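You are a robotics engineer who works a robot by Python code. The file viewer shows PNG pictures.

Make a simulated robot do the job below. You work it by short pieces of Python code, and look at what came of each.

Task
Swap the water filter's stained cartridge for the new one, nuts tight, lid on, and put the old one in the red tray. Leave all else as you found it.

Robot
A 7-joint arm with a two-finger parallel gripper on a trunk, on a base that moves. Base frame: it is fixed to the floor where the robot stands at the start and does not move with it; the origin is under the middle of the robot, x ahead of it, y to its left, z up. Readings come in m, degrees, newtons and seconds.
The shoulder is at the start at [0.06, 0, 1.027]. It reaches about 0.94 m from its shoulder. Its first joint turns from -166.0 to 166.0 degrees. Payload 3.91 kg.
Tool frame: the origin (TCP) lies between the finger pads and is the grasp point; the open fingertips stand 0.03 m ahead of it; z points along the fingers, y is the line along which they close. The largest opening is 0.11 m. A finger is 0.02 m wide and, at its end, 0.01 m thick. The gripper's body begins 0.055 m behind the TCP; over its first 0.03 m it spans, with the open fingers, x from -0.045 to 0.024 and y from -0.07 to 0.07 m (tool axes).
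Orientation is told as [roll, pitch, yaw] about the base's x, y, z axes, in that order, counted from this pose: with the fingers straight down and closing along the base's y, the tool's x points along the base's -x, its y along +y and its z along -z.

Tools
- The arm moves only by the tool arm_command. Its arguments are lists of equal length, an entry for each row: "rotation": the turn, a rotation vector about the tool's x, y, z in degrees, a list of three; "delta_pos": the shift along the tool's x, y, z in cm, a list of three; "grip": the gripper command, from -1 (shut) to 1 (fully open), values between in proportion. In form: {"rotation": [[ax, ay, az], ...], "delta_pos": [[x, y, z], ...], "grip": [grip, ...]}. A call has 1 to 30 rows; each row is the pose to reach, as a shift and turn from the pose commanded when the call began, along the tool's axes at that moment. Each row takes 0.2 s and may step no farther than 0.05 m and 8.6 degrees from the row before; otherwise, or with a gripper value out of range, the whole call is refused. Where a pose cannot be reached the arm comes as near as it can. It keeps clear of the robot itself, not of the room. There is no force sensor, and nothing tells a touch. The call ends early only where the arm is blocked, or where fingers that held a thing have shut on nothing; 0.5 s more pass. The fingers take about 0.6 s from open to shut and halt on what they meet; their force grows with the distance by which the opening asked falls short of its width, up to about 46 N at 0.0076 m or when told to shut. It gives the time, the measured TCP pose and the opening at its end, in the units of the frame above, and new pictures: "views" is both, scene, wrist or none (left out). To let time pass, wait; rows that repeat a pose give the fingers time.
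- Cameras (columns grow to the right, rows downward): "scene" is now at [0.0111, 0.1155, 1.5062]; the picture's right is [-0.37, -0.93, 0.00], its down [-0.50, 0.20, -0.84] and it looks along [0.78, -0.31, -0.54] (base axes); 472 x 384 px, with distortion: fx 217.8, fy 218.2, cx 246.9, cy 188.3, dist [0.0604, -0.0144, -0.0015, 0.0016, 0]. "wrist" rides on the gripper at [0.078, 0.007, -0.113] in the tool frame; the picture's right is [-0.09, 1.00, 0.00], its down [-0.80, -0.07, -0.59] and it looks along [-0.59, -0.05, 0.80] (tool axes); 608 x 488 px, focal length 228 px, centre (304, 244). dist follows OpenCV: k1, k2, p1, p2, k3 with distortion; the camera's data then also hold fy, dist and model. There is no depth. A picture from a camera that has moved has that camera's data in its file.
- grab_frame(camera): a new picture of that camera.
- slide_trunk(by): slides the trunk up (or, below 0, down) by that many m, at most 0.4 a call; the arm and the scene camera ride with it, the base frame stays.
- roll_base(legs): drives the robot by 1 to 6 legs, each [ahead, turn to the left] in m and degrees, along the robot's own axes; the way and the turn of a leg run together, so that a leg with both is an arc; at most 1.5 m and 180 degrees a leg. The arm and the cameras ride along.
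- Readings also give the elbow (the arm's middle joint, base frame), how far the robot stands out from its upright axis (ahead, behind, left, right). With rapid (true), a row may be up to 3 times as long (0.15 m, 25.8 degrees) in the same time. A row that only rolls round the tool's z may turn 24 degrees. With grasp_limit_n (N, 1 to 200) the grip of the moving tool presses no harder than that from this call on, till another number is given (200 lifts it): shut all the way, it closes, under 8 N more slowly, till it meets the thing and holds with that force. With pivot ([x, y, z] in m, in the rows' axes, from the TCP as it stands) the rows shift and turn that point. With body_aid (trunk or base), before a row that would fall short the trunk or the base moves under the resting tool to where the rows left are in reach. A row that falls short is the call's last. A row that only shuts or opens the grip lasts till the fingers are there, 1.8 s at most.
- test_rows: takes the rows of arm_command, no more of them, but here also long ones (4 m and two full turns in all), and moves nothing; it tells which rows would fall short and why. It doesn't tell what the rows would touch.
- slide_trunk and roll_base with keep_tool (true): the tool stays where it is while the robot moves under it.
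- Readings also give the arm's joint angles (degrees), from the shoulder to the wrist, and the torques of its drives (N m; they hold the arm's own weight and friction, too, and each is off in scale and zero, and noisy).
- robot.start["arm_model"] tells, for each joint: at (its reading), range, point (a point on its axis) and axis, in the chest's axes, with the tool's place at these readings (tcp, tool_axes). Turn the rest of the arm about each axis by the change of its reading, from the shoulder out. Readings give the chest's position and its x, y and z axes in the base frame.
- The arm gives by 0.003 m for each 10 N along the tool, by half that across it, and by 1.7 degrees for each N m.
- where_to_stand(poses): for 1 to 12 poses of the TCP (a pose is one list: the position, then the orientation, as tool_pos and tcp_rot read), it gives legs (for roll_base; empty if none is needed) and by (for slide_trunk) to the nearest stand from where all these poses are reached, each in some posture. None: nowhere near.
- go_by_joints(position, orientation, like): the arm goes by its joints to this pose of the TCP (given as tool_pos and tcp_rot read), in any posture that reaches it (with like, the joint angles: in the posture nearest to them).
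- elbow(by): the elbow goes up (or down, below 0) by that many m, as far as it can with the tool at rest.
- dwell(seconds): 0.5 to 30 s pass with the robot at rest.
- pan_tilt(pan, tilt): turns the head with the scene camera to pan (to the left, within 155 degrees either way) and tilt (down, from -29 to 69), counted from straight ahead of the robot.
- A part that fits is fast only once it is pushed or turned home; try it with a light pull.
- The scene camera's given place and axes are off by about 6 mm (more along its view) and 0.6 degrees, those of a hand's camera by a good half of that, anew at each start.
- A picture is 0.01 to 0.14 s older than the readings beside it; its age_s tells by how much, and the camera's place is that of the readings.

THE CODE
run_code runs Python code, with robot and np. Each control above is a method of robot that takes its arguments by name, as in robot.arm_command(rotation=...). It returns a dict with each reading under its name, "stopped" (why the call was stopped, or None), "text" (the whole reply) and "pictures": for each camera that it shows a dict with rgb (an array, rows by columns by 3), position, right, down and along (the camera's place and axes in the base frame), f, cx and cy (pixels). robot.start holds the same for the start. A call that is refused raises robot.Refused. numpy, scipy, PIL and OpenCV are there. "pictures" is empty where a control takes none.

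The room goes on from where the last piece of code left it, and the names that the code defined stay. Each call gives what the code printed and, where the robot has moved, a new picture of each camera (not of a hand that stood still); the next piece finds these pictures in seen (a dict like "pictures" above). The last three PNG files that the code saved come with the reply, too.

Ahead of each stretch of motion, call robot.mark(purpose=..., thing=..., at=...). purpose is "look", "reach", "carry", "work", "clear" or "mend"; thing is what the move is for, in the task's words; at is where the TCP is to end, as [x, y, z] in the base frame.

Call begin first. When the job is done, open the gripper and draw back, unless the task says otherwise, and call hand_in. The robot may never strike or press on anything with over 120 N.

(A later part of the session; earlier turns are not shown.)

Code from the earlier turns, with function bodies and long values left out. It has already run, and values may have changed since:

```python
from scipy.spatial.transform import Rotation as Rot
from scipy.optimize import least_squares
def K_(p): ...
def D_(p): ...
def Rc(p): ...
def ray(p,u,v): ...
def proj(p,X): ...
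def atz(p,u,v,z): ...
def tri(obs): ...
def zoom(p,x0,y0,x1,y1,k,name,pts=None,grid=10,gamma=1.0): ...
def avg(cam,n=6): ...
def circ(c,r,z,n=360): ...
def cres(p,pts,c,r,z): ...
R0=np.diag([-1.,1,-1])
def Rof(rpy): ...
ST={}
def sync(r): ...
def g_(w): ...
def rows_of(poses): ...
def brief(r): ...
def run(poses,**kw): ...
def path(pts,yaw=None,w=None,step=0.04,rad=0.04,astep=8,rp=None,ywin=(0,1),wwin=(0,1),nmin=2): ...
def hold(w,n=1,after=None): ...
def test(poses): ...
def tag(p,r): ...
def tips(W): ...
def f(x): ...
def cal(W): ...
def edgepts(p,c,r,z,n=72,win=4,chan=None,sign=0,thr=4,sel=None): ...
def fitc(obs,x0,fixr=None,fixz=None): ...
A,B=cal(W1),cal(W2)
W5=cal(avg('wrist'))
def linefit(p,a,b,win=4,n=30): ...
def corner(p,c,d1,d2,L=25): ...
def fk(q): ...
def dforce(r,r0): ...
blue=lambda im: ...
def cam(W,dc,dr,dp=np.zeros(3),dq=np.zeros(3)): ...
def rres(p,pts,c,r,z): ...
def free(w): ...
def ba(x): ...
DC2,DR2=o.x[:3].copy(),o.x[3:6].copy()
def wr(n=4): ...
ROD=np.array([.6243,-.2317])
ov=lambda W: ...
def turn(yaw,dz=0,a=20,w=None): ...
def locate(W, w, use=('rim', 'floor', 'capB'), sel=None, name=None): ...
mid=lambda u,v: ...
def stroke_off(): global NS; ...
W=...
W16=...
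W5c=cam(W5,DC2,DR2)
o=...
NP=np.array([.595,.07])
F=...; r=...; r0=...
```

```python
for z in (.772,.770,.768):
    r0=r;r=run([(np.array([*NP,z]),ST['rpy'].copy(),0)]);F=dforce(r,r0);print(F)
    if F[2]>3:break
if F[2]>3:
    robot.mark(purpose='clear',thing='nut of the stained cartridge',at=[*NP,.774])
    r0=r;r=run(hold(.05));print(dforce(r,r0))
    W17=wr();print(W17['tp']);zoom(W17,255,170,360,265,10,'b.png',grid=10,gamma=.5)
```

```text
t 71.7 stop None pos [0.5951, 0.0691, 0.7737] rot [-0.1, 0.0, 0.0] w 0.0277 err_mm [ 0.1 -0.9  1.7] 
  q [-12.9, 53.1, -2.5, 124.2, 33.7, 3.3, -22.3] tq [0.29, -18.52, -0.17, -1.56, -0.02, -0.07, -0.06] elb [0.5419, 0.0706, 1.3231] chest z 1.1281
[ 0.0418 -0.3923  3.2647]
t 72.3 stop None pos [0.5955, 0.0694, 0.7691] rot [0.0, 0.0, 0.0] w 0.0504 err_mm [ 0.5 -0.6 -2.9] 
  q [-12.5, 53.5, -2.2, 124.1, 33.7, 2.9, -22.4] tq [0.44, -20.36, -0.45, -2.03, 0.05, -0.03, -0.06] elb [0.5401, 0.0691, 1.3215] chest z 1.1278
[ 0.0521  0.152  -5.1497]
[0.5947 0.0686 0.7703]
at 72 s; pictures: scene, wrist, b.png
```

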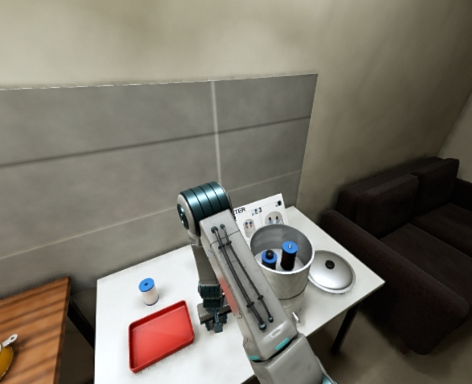

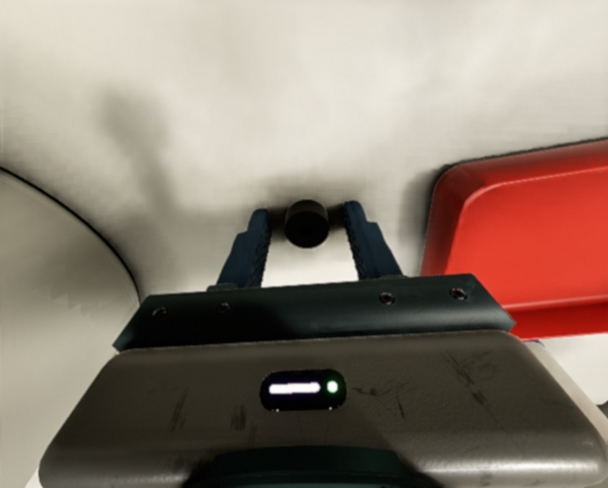

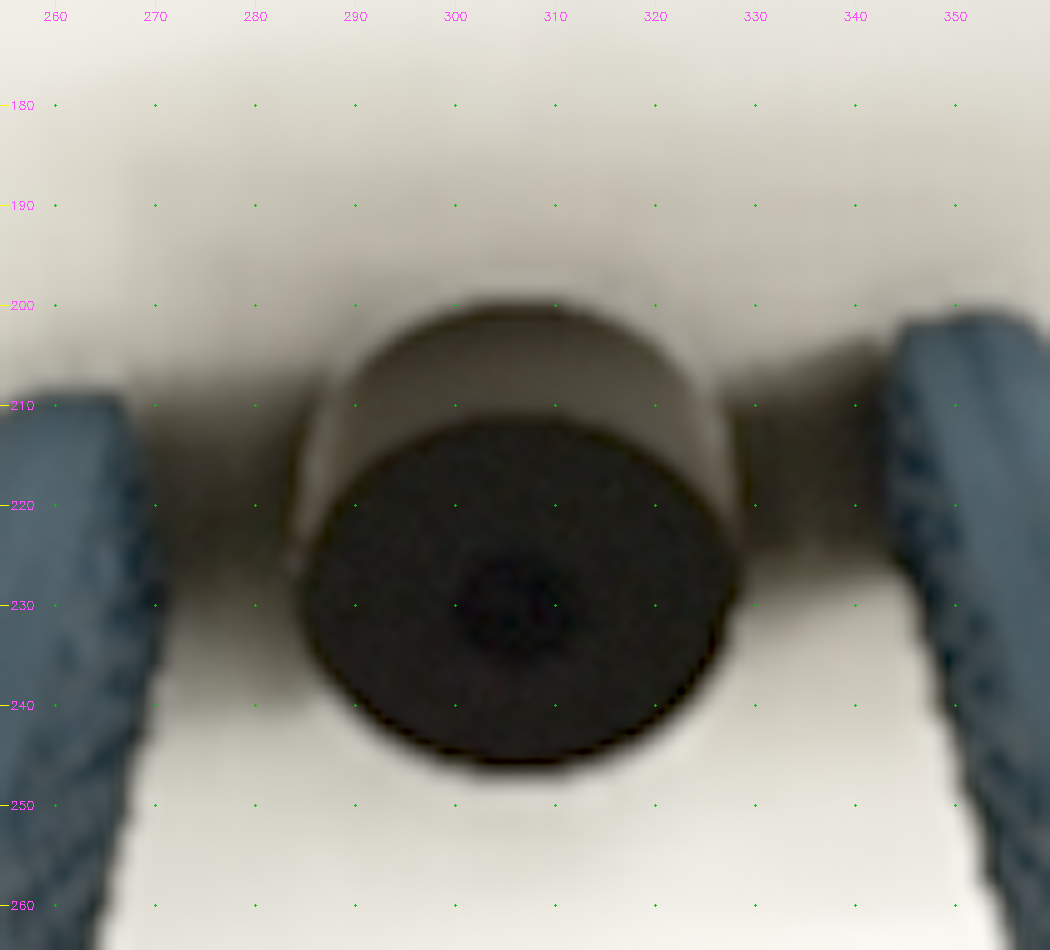

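```python
robot.mark(purpose='reach',thing='stained cartridge',at=[*ROD,.994])
r=run(path([[*NP,1.11],[*ROD,1.11],[*ROD,1.055]],yaw=-83,w=.07,ywin=(.3,.95),wwin=(.2,.7),step=.045,rad=.05,astep=8.5))
W18=locate(wr(),.07,use=('rim','floor','capB'),sel=mid)
zoom(W18,255,125,355,235,10,'b.png',grid=10,gamma=.6,pts=np.r_[proj(W18,circ(ROD,.0265,.998,24)),proj(W18,circ(ROD,.004,1.012,8))])
```

```text
t 76.4 stop None pos [0.6229, -0.2326, 1.0539] rot [-0.2, 0.2, -82.9] w 0.0693 err_mm [-1.4 -0.9 -1.1] 
  q [-10.7, 31.9, -52.8, 109.8, 31.3, 54.2, 25.6] tq [-0.17, -17.09, -4.92, -6.42, -0.04, -0.02, -0.06] elb [0.4445, 0.0106, 1.4361] chest z 1.1279
located TCP [ 0.623  -0.2321  1.0548] shift mm [0.8 1.  1.1] res 0.21 158
at 76 s; pictures: scene, wrist, b.png
```

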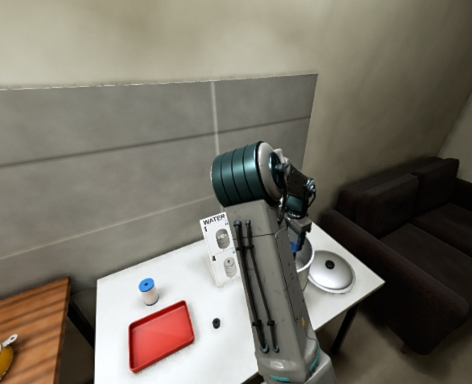

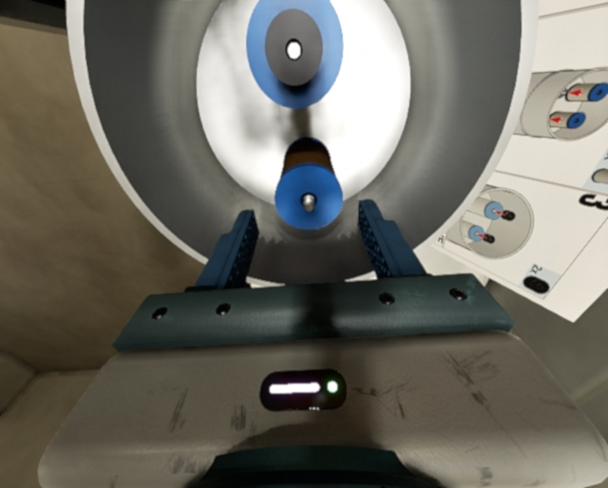

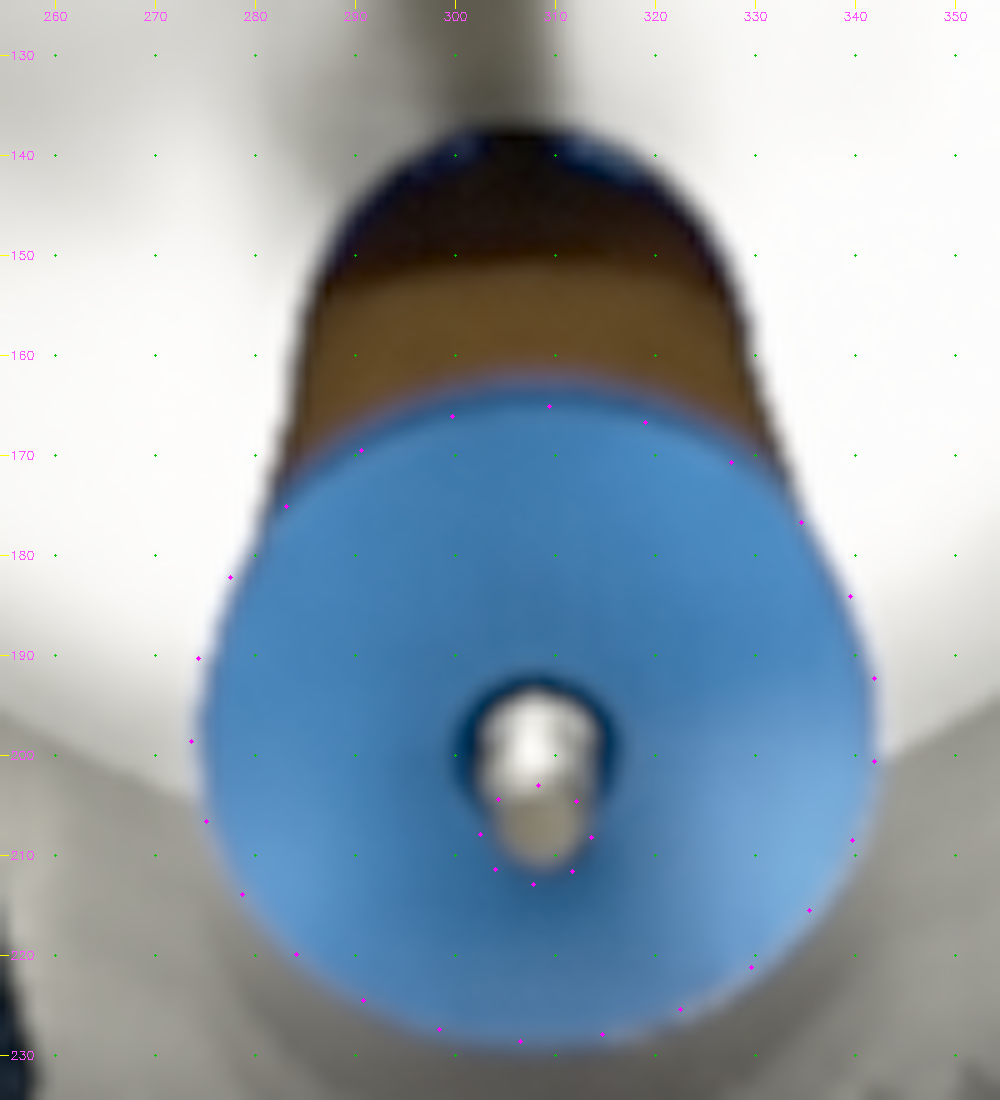

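```python
ST['p']=ST['p']+[-.0013,-.0004,0];ST['rpy']=ST['rpy']+[-.15,.15,0]
ps=path([[*ROD,.994]],step=.025);r=run(ps);r_o=r
W19=locate(wr(),.07,sel=mid)
r=run(hold(0),grasp_limit_n=25);print(dforce(r,r_o))
mid2=lambda u,v:not(235<u<378 and v>140)
W20=locate(wr(),.052,sel=mid2)
robot.mark(purpose='carry',thing='stained cartridge',at=[*ROD,1.10])
r=run(path([[*ROD,1.10]],step=.02))
W21=locate(wr(),.052,sel=mid2)
zoom(W20,230,130,390,290,6,'a.png',grid=10,gamma=.6)
zoom(W21,230,130,390,290,6,'b.png',grid=10,gamma=.6)
```

```text
t 77.5 stop None pos [0.6243, -0.2331, 0.9927] rot [-0.2, 0.1, -82.8] w 0.0693 err_mm [ 0.  -1.4 -1.3] 
  q [-6.1, 37.3, -46.9, 112.0, 37.1, 47.2, 21.2] tq [0.46, -18.98, -4.92, -6.12, 0.03, 0.0, -0.06] elb [0.4743, -0.0001, 1.4132] chest z 1.1255
located TCP [ 0.625  -0.2326  0.9954] shift mm [0.6 0.3 2.2] res 0.2 97
t 78.7 stop None pos [0.6243, -0.2331, 0.9927] rot [-0.1, 0.0, -82.8] w 0.0537 err_mm [ 0.  -1.4 -1.3] 
  q [-6.1, 37.3, -46.9, 112.0, 37.1, 47.2, 21.2] tq [0.3, -19.02, -4.77, -5.48, 0.14, -0.03, -0.09] elb [0.4743, -0.0001, 1.4132] chest z 1.1255
[-0.2735 -0.1421  1.2419]
located TCP [ 0.625  -0.2326  0.9955] shift mm [0.6 0.2 2.3] res 0.22 101
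t 80.6 stop None pos [0.6247, -0.2316, 1.1005] rot [-0.2, 0.0, -82.7] w 0.0537 err_mm [0.4 0.1 0.5] 
  q [-13.4, 28.5, -56.1, 106.3, 27.1, 60.0, 29.1] tq [0.0, -17.01, -4.27, -7.76, 0.29, 0.1, -0.09] elb [0.4238, 0.0171, 1.4517] chest z 1.1256
located TCP [ 0.6257 -0.2312  1.1   ] shift mm [ 1.3 -0.2  0.1] res 0.12 165
at 81 s; pictures: scene, wrist, a.png, b.png
```

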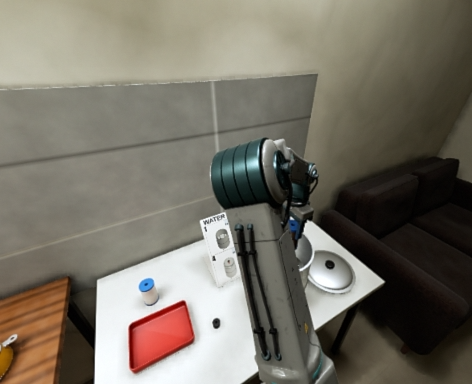

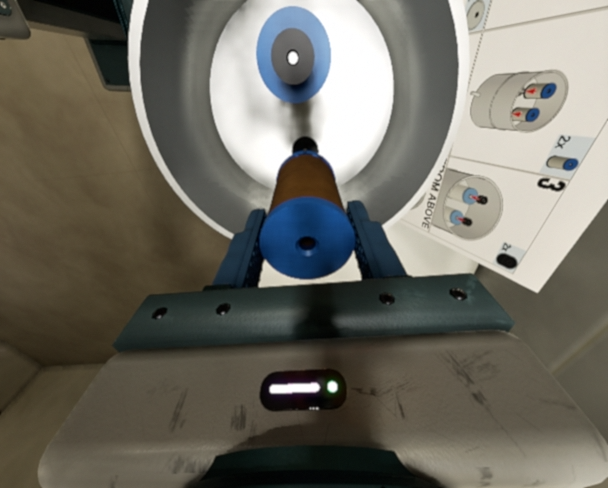

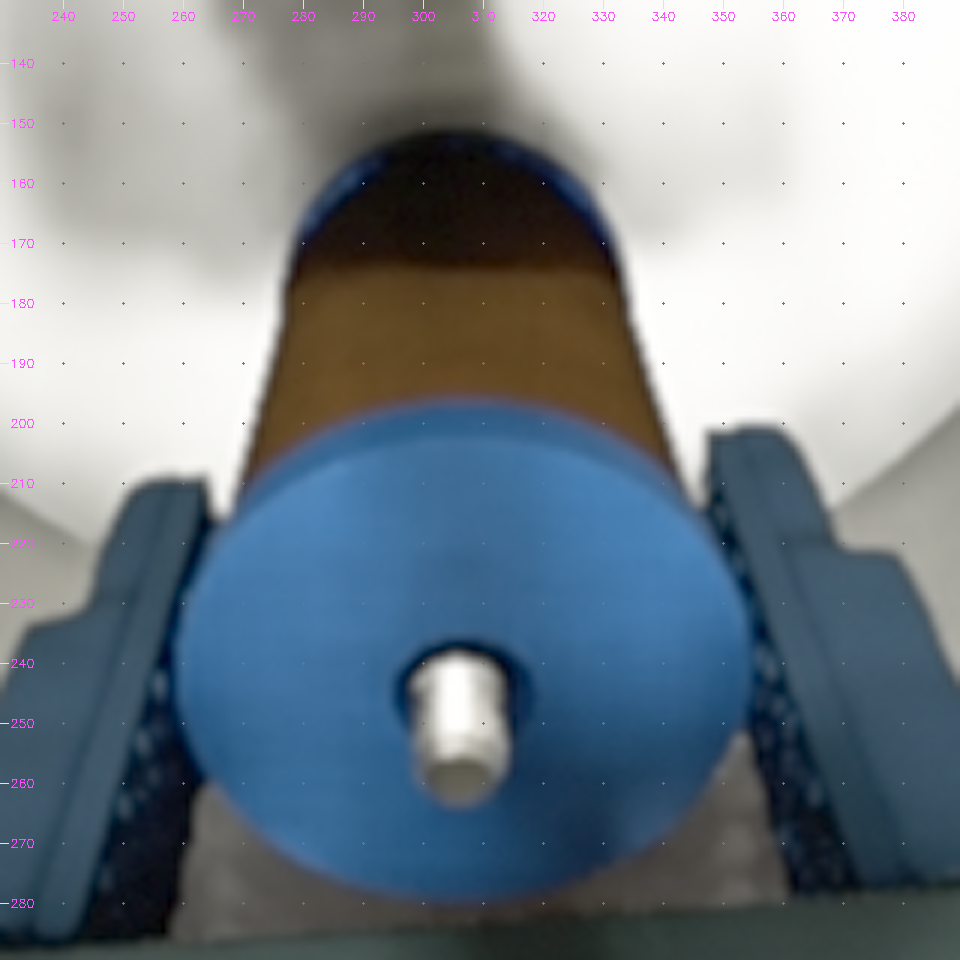

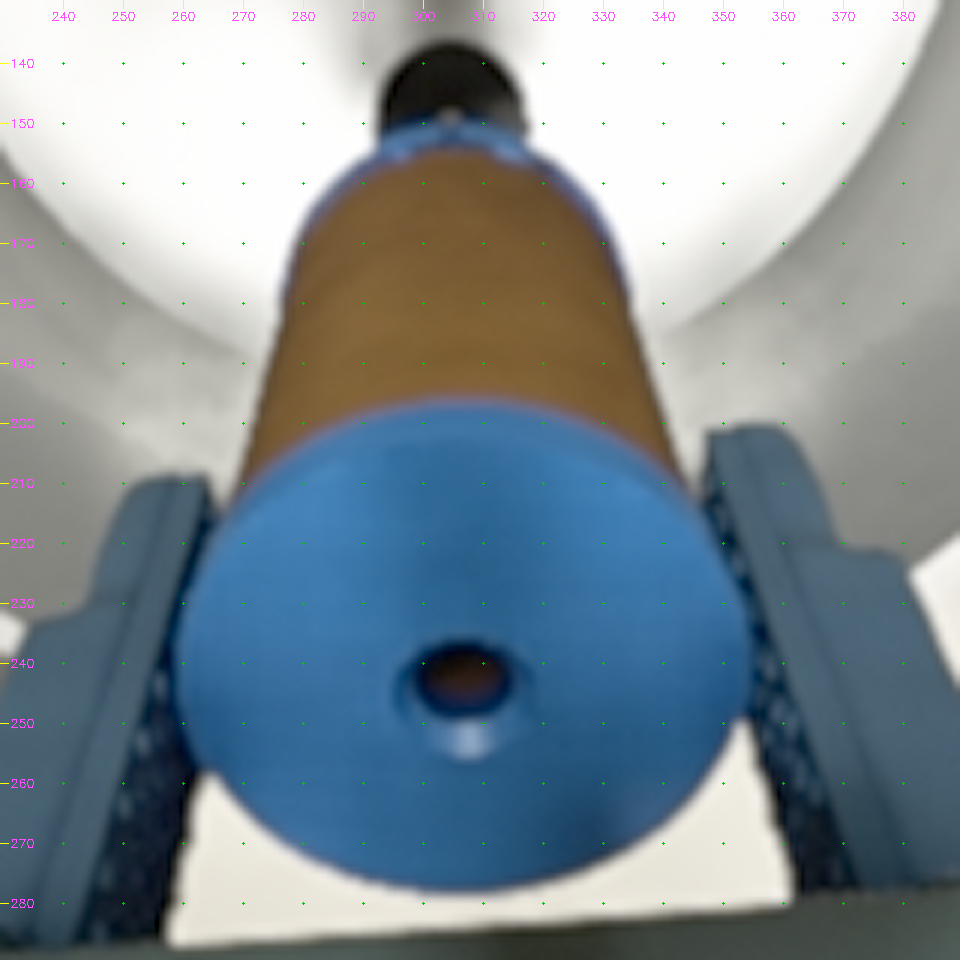

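```python
A2=cam(A,DC2,DR2);tc=np.array([atz(A2,u,v,.77) for u,v in [(577,135),(549,191),(473,202),(487,148)]]);print(tc);TR=tc.mean(0)[:2];print(TR)
robot.mark(purpose='carry',thing='stained cartridge',at=[*TR,.836])
ps=path([[*ROD,1.175],[*TR,1.165],[*TR,.848]],step=.045,rad=.04)
r=run(ps)
W22=wr();S22=avg('scene')
zoom(S22,100,215,330,384,5,'a.png',gamma=.8,grid=20)
```

```text
[[0.5542 0.3388 0.77  ]
 [0.6911 0.3482 0.77  ]
 [0.7056 0.1604 0.77  ]
 [0.5646 0.1456 0.77  ]]
[0.6289 0.2482]
t 85.4 stop None pos [0.6298, 0.2488, 0.8469] rot [-0.1, 0.0, -82.9] w 0.0537 err_mm [ 0.9  0.6 -1.1] 
  q [-53.5, 51.6, -28.4, 109.3, 46.0, 31.1, 76.2] tq [0.64, -23.53, -4.29, -5.04, 0.13, -0.06, -0.11] elb [0.4251, 0.2469, 1.3366] chest z 1.1253
at 85 s; pictures: scene, wrist, a.png
```

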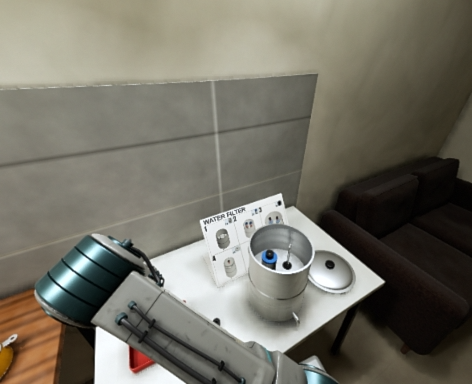

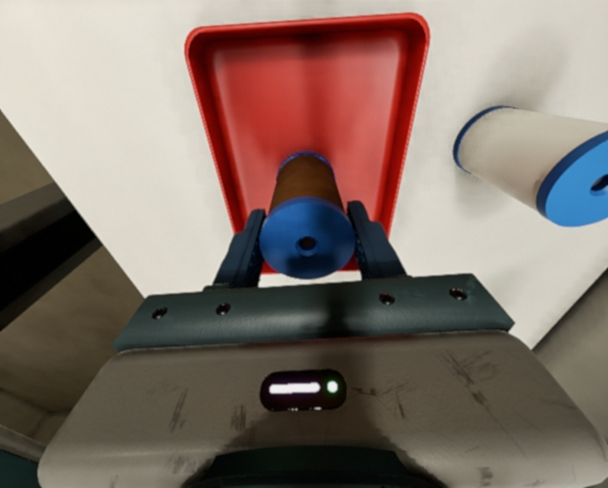

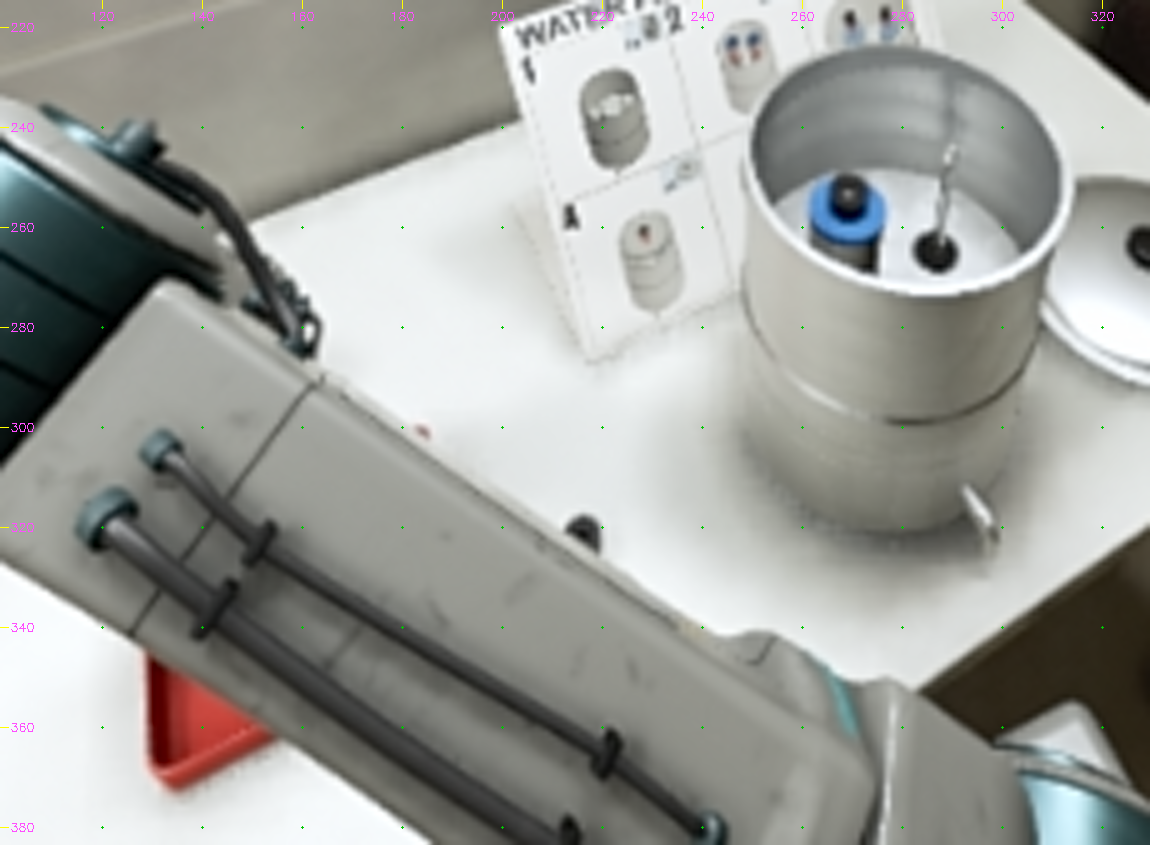

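```python
B2=cam(B,DC2,DR2)
NC,e=tri([(A2,525.2,235.7),(B2,550.3,203.8),(W22,602,183)]);print(NC,e)
for z in (.841,.838,.835,.832,.829):
    r0=r;r=run([(np.array([*TR,z]),ST['rpy'].copy(),0)]);F=dforce(r,r0);print(F)
    if F[2]>3.5:break
if F[2]>3.5:
    robot.mark(purpose='clear',thing='stained cartridge',at=[*TR,.89])
    r0=r;r=run(hold(.075));print(dforce(r,r0))
    robot.mark(purpose='reach',thing='new cartridge',at=[NC[0],NC[1],.832])
    r=run(path([[*TR,.91],[NC[0],NC[1],.91],[NC[0],NC[1],.885]],step=.035,rad=.025))
    W23=wr();print(W23['tp'])
    zoom(W23,255,125,355,245,9,'b.png',grid=10,gamma=.8,pts=proj(W23,circ(NC,.0265,NC[2],24)))
```

```text
[0.7862 0.2839 0.8345] [array([0. , 0.7]), array([ 0.2, -0.7]), array([-1.7, -0.4])]
t 85.9 stop None pos [0.6296, 0.2477, 0.8397] rot [0.0, -0.1, -82.8] w 0.0537 err_mm [ 0.7 -0.5 -1.3] 
  q [-52.9, 52.3, -27.6, 109.2, 46.5, 30.3, 75.7] tq [0.56, -23.51, -4.28, -4.2, 0.16, -0.1, -0.11] elb [0.4268, 0.2441, 1.3333] chest z 1.1253
[0.0962 0.3199 0.8015]
t 86.4 stop None pos [0.6305, 0.2469, 0.8389] rot [0.1, 0.2, -82.8] w 0.0537 err_mm [ 1.6 -1.3  0.9] 
  q [-52.7, 52.4, -27.3, 109.1, 46.7, 30.1, 75.4] tq [0.23, -20.43, -3.39, -3.91, 0.26, -0.27, -0.07] elb [0.4315, 0.2456, 1.3334] chest z 1.1255
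[-0.9161 -0.8857  7.301 ]
t 87.2 stop None pos [0.6305, 0.2475, 0.8355] rot [0.1, 0.2, -82.8] w 0.0749 err_mm [ 1.6 -0.7 -2.5] 
  q [-52.5, 52.6, -27.1, 109.2, 46.8, 29.8, 75.2] tq [0.55, -22.19, -4.07, -3.98, 0.12, -0.01, -0.08] elb [0.432, 0.2444, 1.3297] chest z 1.1253
[ 1.1862  1.032  -5.2147]
t 89.5 stop None pos [0.7867, 0.2832, 0.8825] rot [0.0, 0.1, -82.7] w 0.0749 err_mm [ 0.5 -0.7 -2.5] 
  q [-45.7, 64.3, -35.1, 72.5, 39.2, 55.1, 86.5] tq [0.21, -28.03, -5.43, -6.17, 0.13, -0.05, -0.11] elb [0.4867, 0.2407, 1.2675] chest z 1.1258
[0.787  0.2837 0.8842]
at 90 s; pictures: scene, wrist, b.png
```

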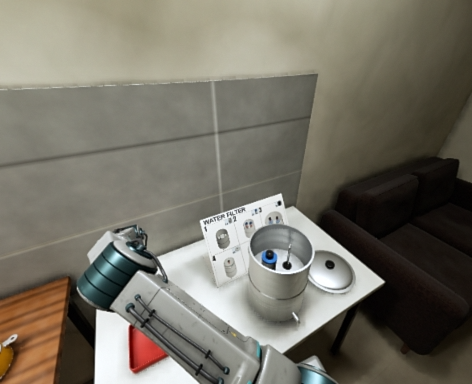

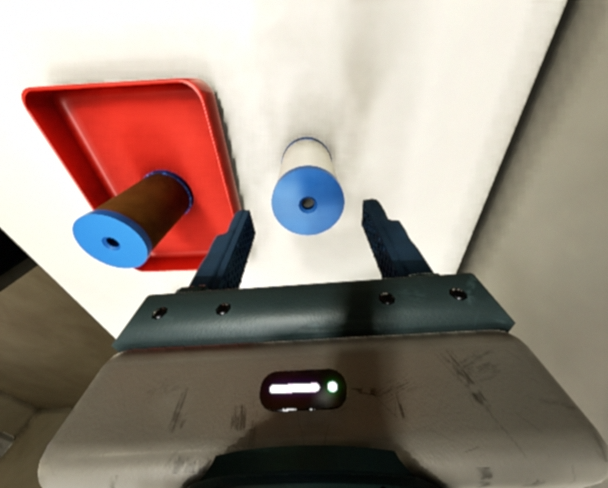

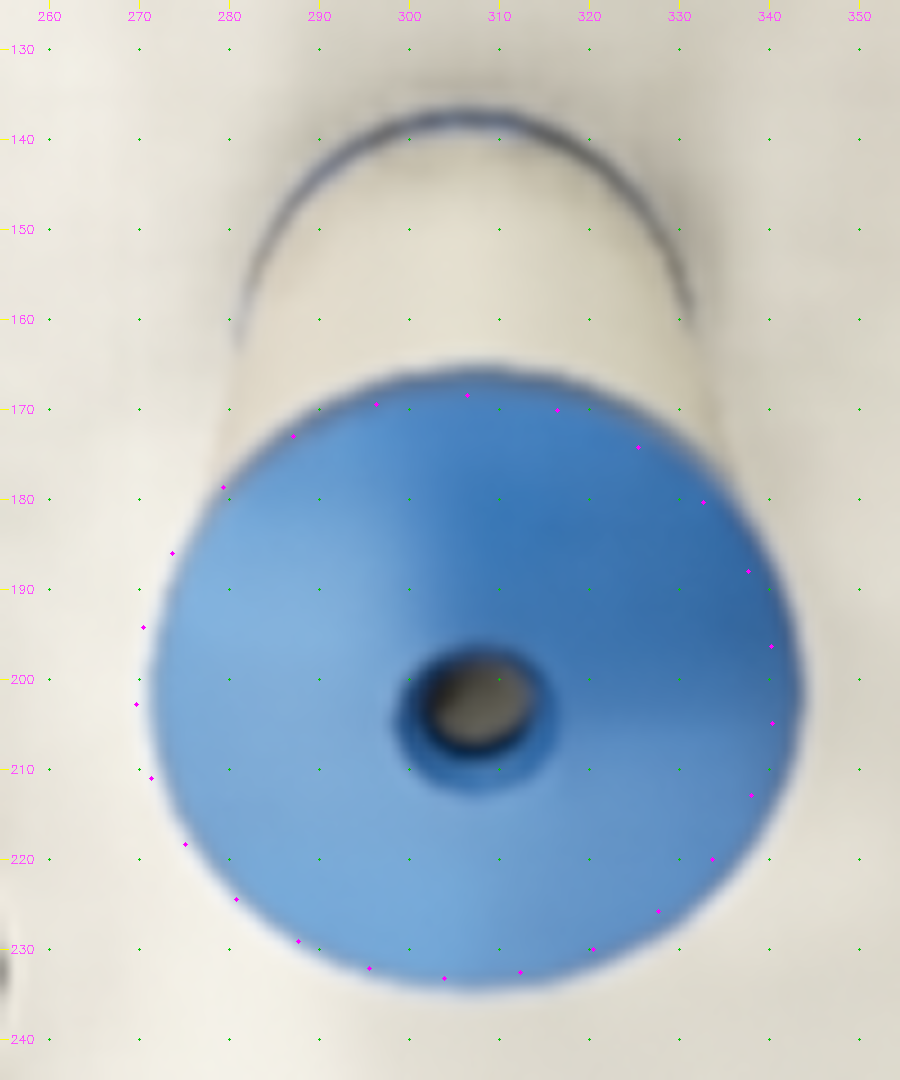

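```python
def hand(W):  # camera in a hand-fixed frame (TCP at origin, z up, yaw 0)
    return cam(dict(W,tp=np.zeros(3),tR=R0),DC2,DR2)
def captop(W,z0,R=.027):
    H=hand(W);x=np.array([0,0,R,z0])
    for win in (5,3):
        vc=proj(H,[x[0],x[1],x[3]])[0,1]
        e=edgepts(H,x[:2],R,x[3],n=90,win=win,chan=blue,sign=-1,sel=lambda u,v:v>vc-12)
        x=fitc([(H,e)],x,fixr=R)
    return x
c18=captop(W18,-.056);c20=captop(W20,.003);c21=captop(W21,.003);c22=captop(W22,.003);c23=captop(W23,-.049)
Rz=lambda a:Rot.from_euler('z',a,degrees=True).as_matrix()
print(W18['tp']+Rz(-83)@c18[[0,1,3]],W20['tp']+Rz(-83)@c20[[0,1,3]])
print(ST['p']+Rz(-83)@c23[[0,1,3]])
```

```text
fit [0.003  0.0015] 0.027 -0.0613 medres 0.1 56
  fit [0.003  0.0015] 0.027 -0.0612 medres 0.11 56
  fit [-0.     -0.0002] 0.027 0.0024 medres 0.16 54
  fit [-0.0001 -0.0002] 0.027 0.0025 medres 0.14 54
  fit [-0.0005 -0.0002] 0.027 0.0015 medres 0.22 54
  fit [-0.0004 -0.0002] 0.027 0.0015 medres 0.27 54
  fit [-0.0017 -0.0001] 0.027 0.0029 medres 0.52 54
  fit [-0.0013 -0.0001] 0.027 0.0025 medres 0.48 54
  fit [0.0005 0.0008] 0.027 -0.0494 medres 0.05 56
  fit [0.0004 0.0008] 0.027 -0.0493 medres 0.06 56
[ 0.6249 -0.2349  0.9936] [ 0.6248 -0.2325  0.9979]
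[0.7871 0.2836 0.8357]
at 90 s; pictures: none, as the robot has not moved
```

```python
robot.mark(purpose='reach',thing='new cartridge',at=[.787,.2836,.832])
ps=path([[.7871,.2836,.833]],step=.025,w=.068);r=run(ps+hold(0,1,ps),grasp_limit_n=35)
W24=wr();c24=captop(W24,.003)
zoom(W24,230,130,390,290,6,'b.png',grid=10,gamma=.9)
```

```text
t 91.3 stop None pos [0.7874, 0.2818, 0.8306] rot [-0.1, 0.1, -82.7] w 0.0535 err_mm [ 0.3 -1.8 -2.4] 
  q [-44.2, 69.4, -32.8, 70.5, 40.5, 51.5, 86.0] tq [0.68, -28.22, -4.92, -5.74, 0.15, 0.04, -0.11] elb [0.4974, 0.2397, 1.2304] chest z 1.1259
  fit [-0.0027 -0.0004] 0.027 0.004 medres 0.25 54
  fit [-0.0026 -0.0004] 0.027 0.0039 medres 0.28 54
at 91 s; pictures: scene, wrist, b.png
```

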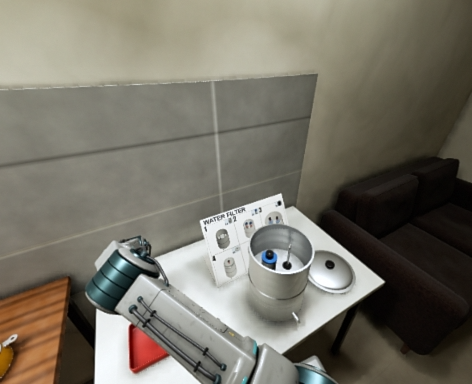

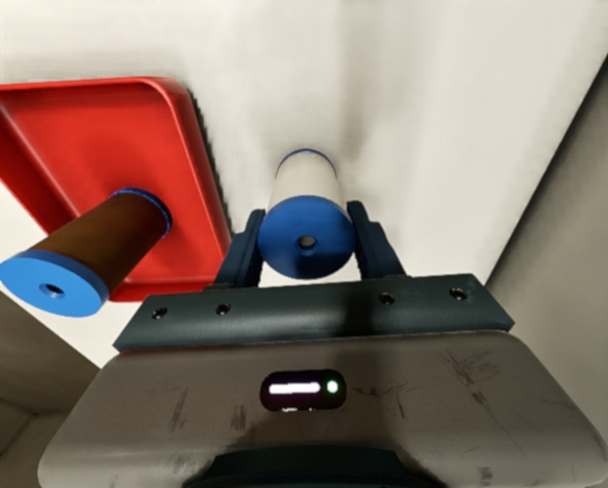

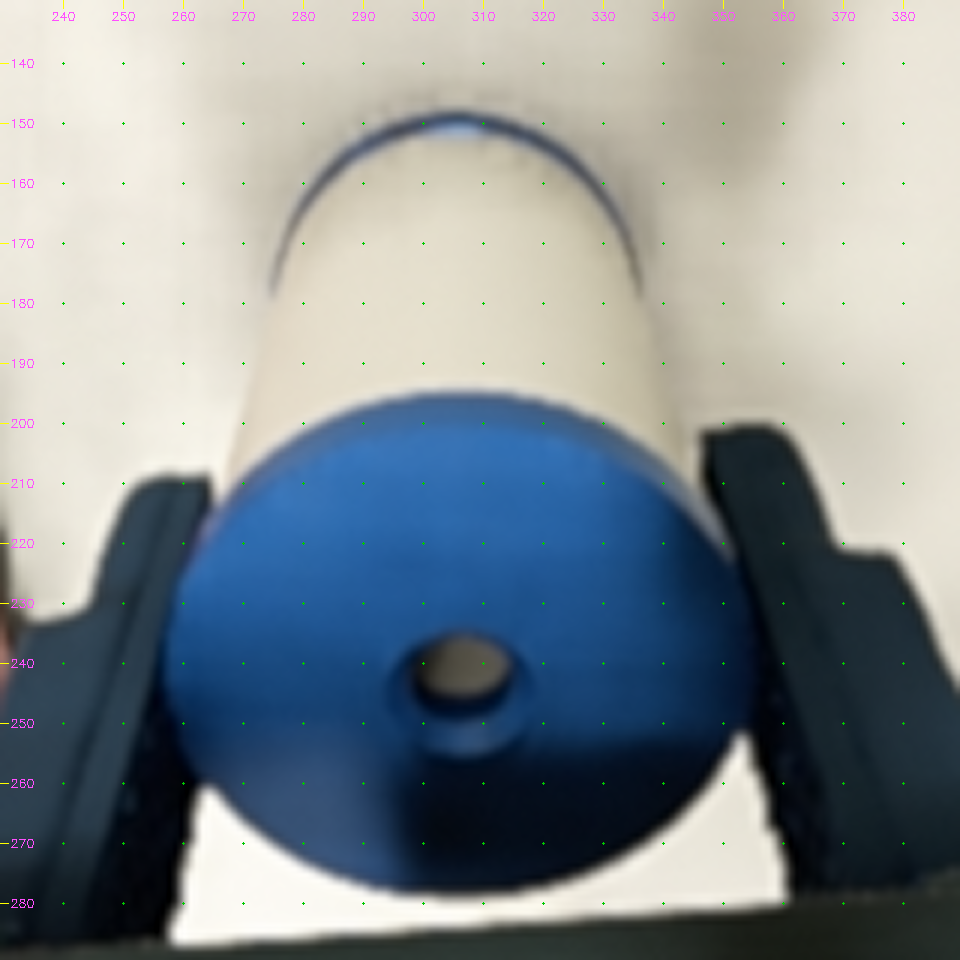

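```python
robot.mark(purpose='carry',thing='new cartridge',at=[*ROD,.994])
tg=ROD+[0,-.002]
r=run(path([[.7871,.2836,.98],[.72,.10,1.17],[*tg,1.175],[*tg,1.116]],step=.04,rad=.05))
W25=locate(wr(6),.052,sel=mid2);c25=captop(W25,.003)
zoom(W25,230,125,390,290,6,'b.png',grid=10,gamma=.9)
zoom(W21,265,125,345,190,14,'a.png',grid=10,gamma=.8)
zoom(W25,265,125,345,190,14,'c.png',grid=10,gamma=.8)
```

```text
t 96.3 stop None pos [0.6262, -0.2331, 1.1161] rot [0.0, 0.1, -82.7] w 0.0535 err_mm [1.9 0.6 0.1] 
  q [-11.5, 26.0, -53.2, 104.7, 23.6, 61.3, 32.0] tq [0.52, -16.18, -4.33, -8.67, 0.1, 0.05, 0.0] elb [0.4104, 0.0078, 1.4585] chest z 1.1252
located TCP [ 0.6277 -0.2324  1.116 ] shift mm [0.1 0.7 0.4] res 0.15 166
  fit [-0.0026 -0.0002] 0.027 0.0042 medres 0.29 54
  fit [-0.0026 -0.0002] 0.027 0.0042 medres 0.25 54
at 96 s; pictures: scene, wrist, b.png, a.png, c.png
```

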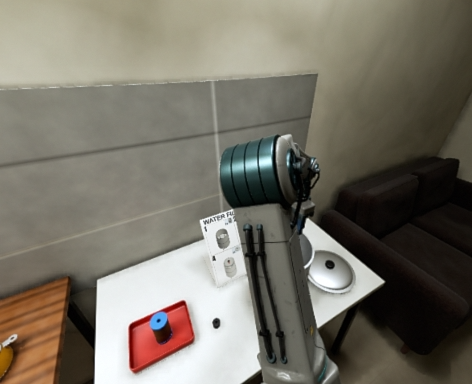

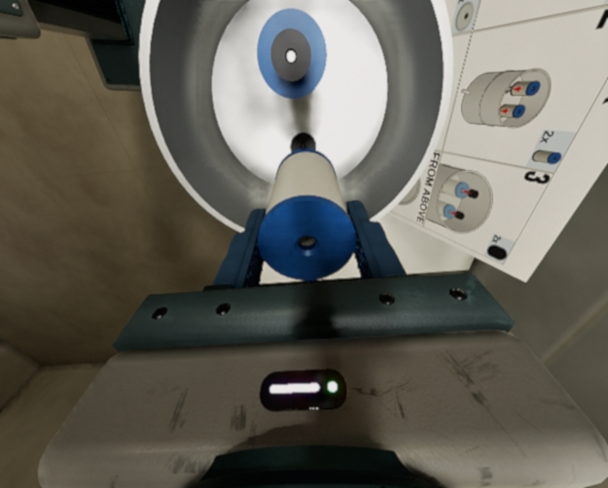

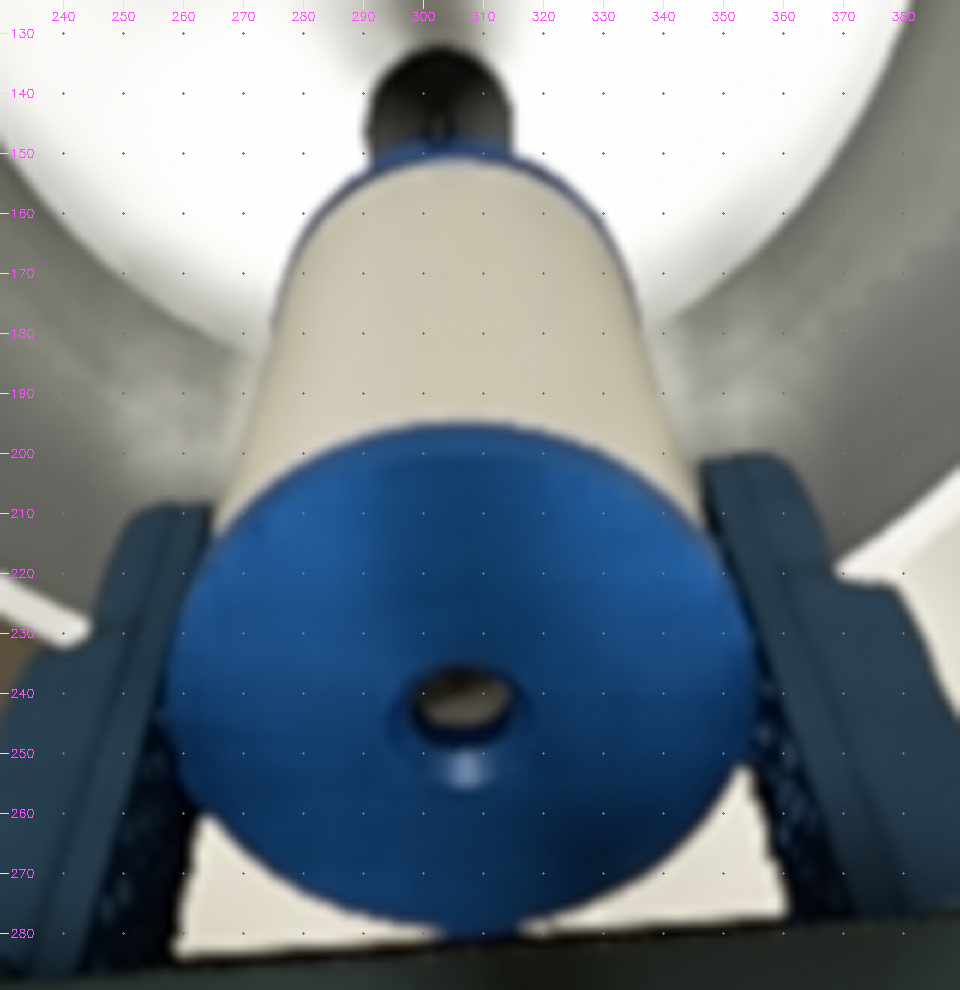

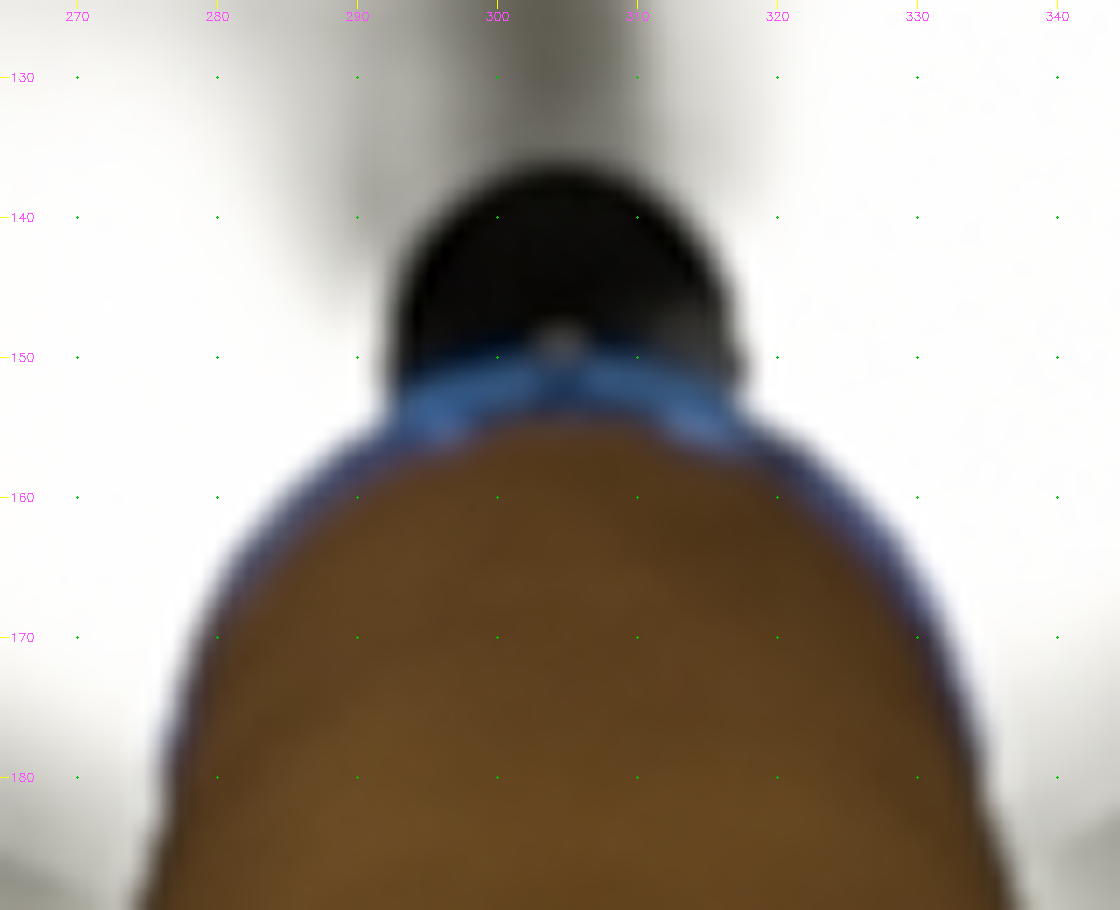

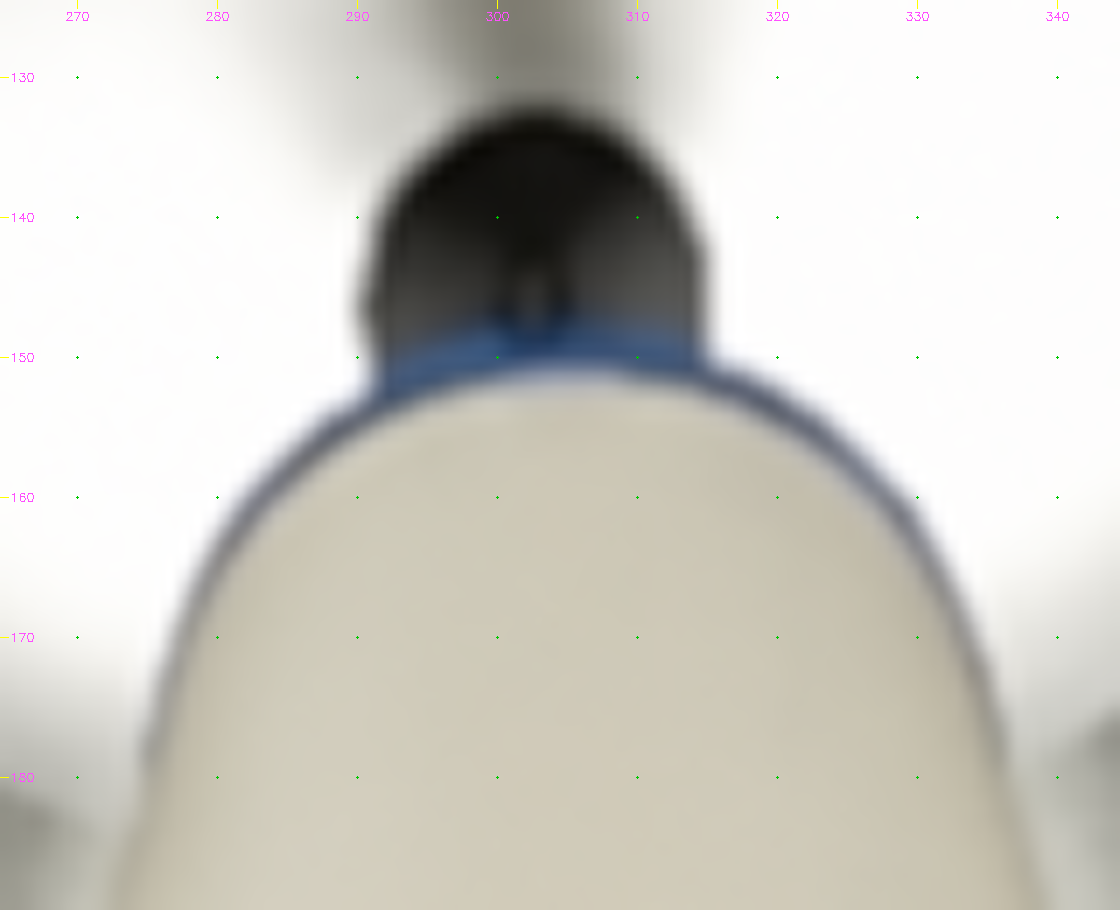

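```python
want=np.array([.6254,-.2339])
ST['p']=W25['tp'].copy()
r=run(path([[*want,1.108]],step=.008));r_ref=r
W26=locate(wr(6),.052,sel=mid2)
err=W26['tp'][:2]-want;print(err)
if np.linalg.norm(err)<.0015:
    ST['p']=W26['tp'].copy()
    for z in (1.102,1.098,1.093):
        r=run([(np.array([*want,z]),ST['rpy'].copy(),0)]);F=dforce(r,r_ref);print(F)
        if F[2]>3.5:break
    W27=locate(wr(6),.052,sel=mid2);captop(W27,.003)
    zoom(W27,230,125,390,290,6,'b.png',grid=10,gamma=.9)
```

```text
t 96.9 stop None pos [0.6241, -0.2321, 1.1072] rot [-0.1, 0.2, -82.8] w 0.0535 err_mm [-1.3  1.8 -0.8] 
  q [-10.9, 26.3, -52.8, 105.7, 24.1, 60.0, 31.3] tq [0.35, -16.59, -4.41, -8.29, 0.06, 0.0, -0.08] elb [0.4148, 0.0082, 1.4567] chest z 1.1252
located TCP [ 0.6249 -0.2338  1.1074] shift mm [ 0.7  1.6 -0.3] res 0.18 164
[-0.0005  0.0001]
t 97.6 stop None pos [0.6254, -0.2347, 1.1032] rot [0.0, 0.1, -82.7] w 0.0535 err_mm [ 0.  -0.8  1.2] 
  q [-10.6, 26.8, -52.4, 105.9, 24.5, 59.4, 31.0] tq [-0.22, -16.72, -4.68, -8.04, 0.06, 0.03, -0.13] elb [0.4151, 0.0063, 1.458] chest z 1.1252
[ 0.1363 -0.1616 -0.0717]
t 98.2 stop None pos [0.6247, -0.2348, 1.0984] rot [0.0, 0.1, -82.7] w 0.0535 err_mm [-0.7 -0.9  0.4] 
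  q [-10.4, 27.0, -52.2, 106.3, 24.8, 58.9, 30.7] tq [0.64, -16.22, -4.2, -8.07, 0.1, -0.01, -0.09] elb [0.4168, 0.0025, 1.4572] chest z 1.1252
[-0.1296  0.0052  1.022 ]
t 98.9 stop None pos [0.6245, -0.235, 1.0935] rot [0.0, 0.1, -82.7] w 0.0535 err_mm [-0.9 -1.1  0.5] 
  q [-10.2, 27.3, -51.9, 106.8, 25.2, 58.2, 30.4] tq [0.64, -16.1, -4.09, -8.22, 0.14, 0.18, -0.06] elb [0.4168, 0.0039, 1.4553] chest z 1.1252
[ 0.1804 -0.6601  0.3933]
located TCP [ 0.6247 -0.234   1.0939] shift mm [0.2 0.6 0.3] res 0.17 154
  fit [-0.0029 -0.0002] 0.027 0.0043 medres 0.22 54
  fit [-0.0028 -0.0002] 0.027 0.0043 medres 0.25 54
at 99 s; pictures: scene, wrist, b.png
```

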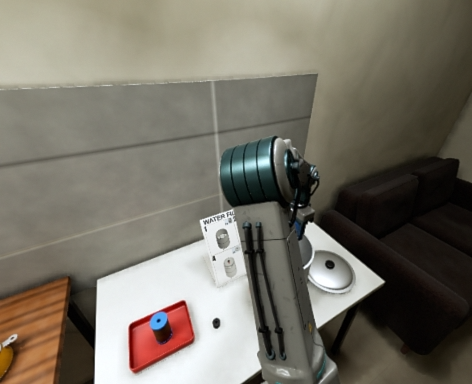

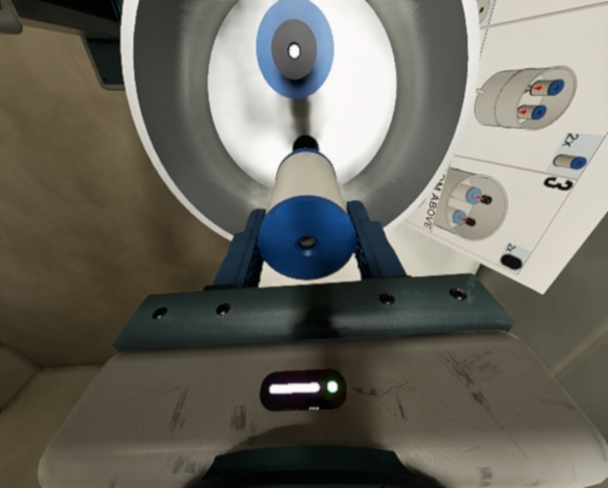

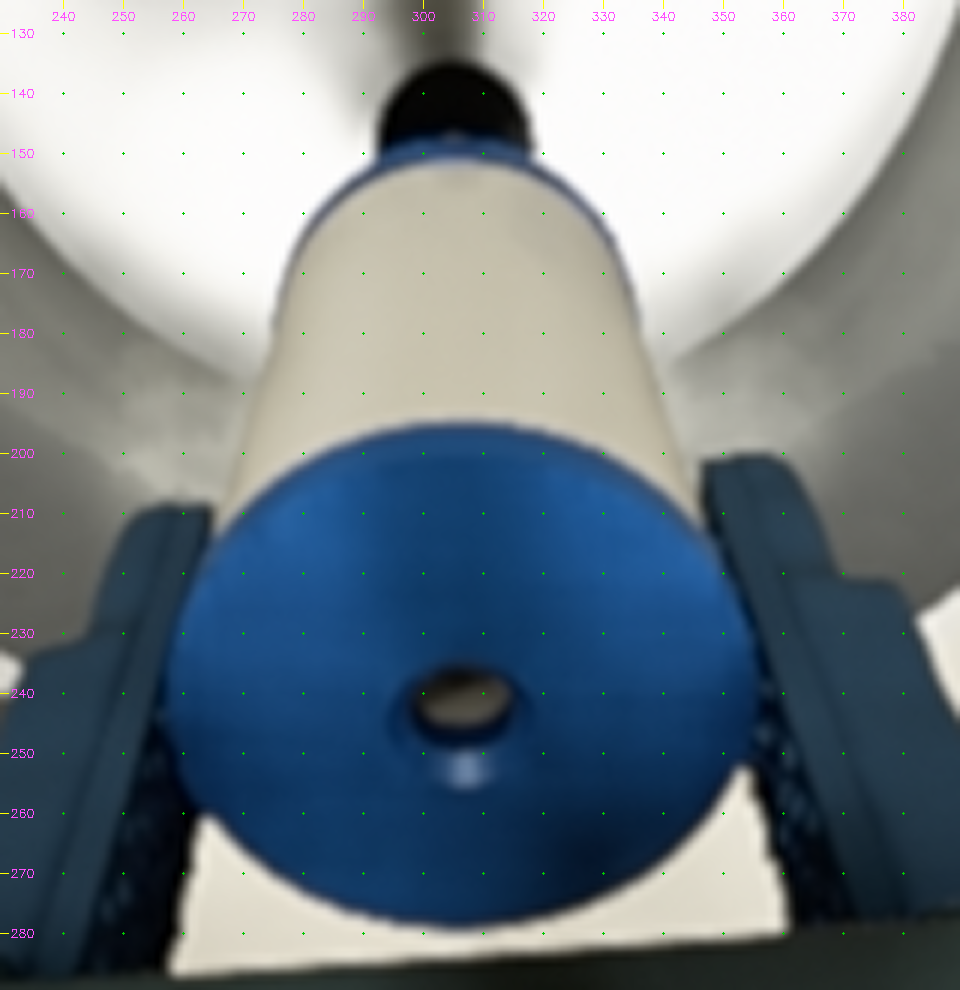

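```python
r=run(path([[*want,1.016]],step=.015));print(dforce(r,r_o))
r0=r;r=run(path([[*want,1.002]],step=.006));F=dforce(r,r_o);print(F)
if F[2]<6:
    for z in (.996,.993,.990,.987):
        r=run([(np.array([*want,z]),ST['rpy'].copy(),0)]);F=dforce(r,r_o);print(F)
        if F[2]>7:break
W28=locate(wr(6),.052,sel=mid2);c28=captop(W28,.003);print(W28['tp']+Rz(-83)@c28[[0,1,3]])
zoom(W28,230,130,390,290,6,'b.png',grid=10,gamma=.6)
```

```text
t 100.8 stop None pos [0.6239, -0.2345, 1.0153] rot [0.0, 0.2, -82.7] w 0.0535 err_mm [-1.5 -0.6 -0.7] 
  q [-6.1, 34.3, -47.0, 111.1, 33.1, 49.1, 24.1] tq [0.43, -18.13, -4.7, -6.27, 0.14, 0.02, -0.01] elb [0.4562, -0.0053, 1.4258] chest z 1.1251
[-0.4786 -0.2133  1.1163]
t 101.9 stop None pos [0.6247, -0.234, 1.0014] rot [-0.1, 0.2, -82.7] w 0.0535 err_mm [-0.7 -0.1 -0.6] 
  q [-5.1, 35.6, -45.6, 111.7, 34.5, 47.3, 23.0] tq [0.33, -19.41, -5.07, -6.29, 0.09, -0.03, -0.06] elb [0.4674, -0.005, 1.4212] chest z 1.1251
[-0.2612 -0.0375 -0.7867]
t 102.5 stop None pos [0.6245, -0.2353, 0.995] rot [0.0, 0.1, -82.7] w 0.0535 err_mm [-0.9 -1.4 -1. ] 
  q [-4.7, 36.1, -45.1, 111.8, 35.0, 46.7, 22.7] tq [0.46, -19.17, -4.74, -6.4, 0.09, 0.05, -0.09] elb [0.4643, -0.0055, 1.418] chest z 1.1251
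[-0.2362 -0.3294 -0.5512]
t 102.9 stop None pos [0.6255, -0.2349, 0.993] rot [0.0, 0.1, -82.7] w 0.0535 err_mm [ 0.1 -1.   0. ] 
  q [-4.5, 36.4, -44.8, 111.9, 35.3, 46.4, 22.5] tq [0.21, -19.03, -4.5, -6.7, 0.05, 0.1, -0.06] elb [0.4678, -0.008, 1.4165] chest z 1.1251
[-0.2632 -0.5554 -0.7487]
t 103.6 stop None pos [0.6229, -0.2359, 0.9904] rot [-0.1, 0.2, -82.7] w 0.0535 err_mm [-2.5 -2.   0.4] 
  q [-4.2, 36.6, -44.6, 112.1, 35.6, 46.0, 22.1] tq [-0.02, -19.88, -5.04, -6.32, 0.18, -0.01, -0.13] elb [0.4723, -0.0077, 1.4147] chest z 1.1251
[-0.5798 -0.3862 -1.3936]
t 103.9 stop None pos [0.6246, -0.2352, 0.9896] rot [-0.2, 0.2, -82.7] w 0.0535 err_mm [-0.8 -1.3  2.6] 
  q [-4.2, 36.8, -44.5, 111.9, 35.6, 46.1, 22.3] tq [0.53, -17.6, -3.54, -6.28, 0.31, -0.25, 0.02] elb [0.4745, -0.0108, 1.4152] chest z 1.1252
[-2.1095  0.1087  4.463 ]
located TCP [ 0.6245 -0.2347  0.9917] shift mm [0.7 0.2 2.6] res 0.32 96
  fit [-0.0024 -0.0002] 0.027 0.0048 medres 0.2 54
  fit [-0.0024 -0.0002] 0.027 0.0048 medres 0.19 54
[ 0.6241 -0.2323  0.9965]
at 104 s; pictures: scene, wrist, b.png
```

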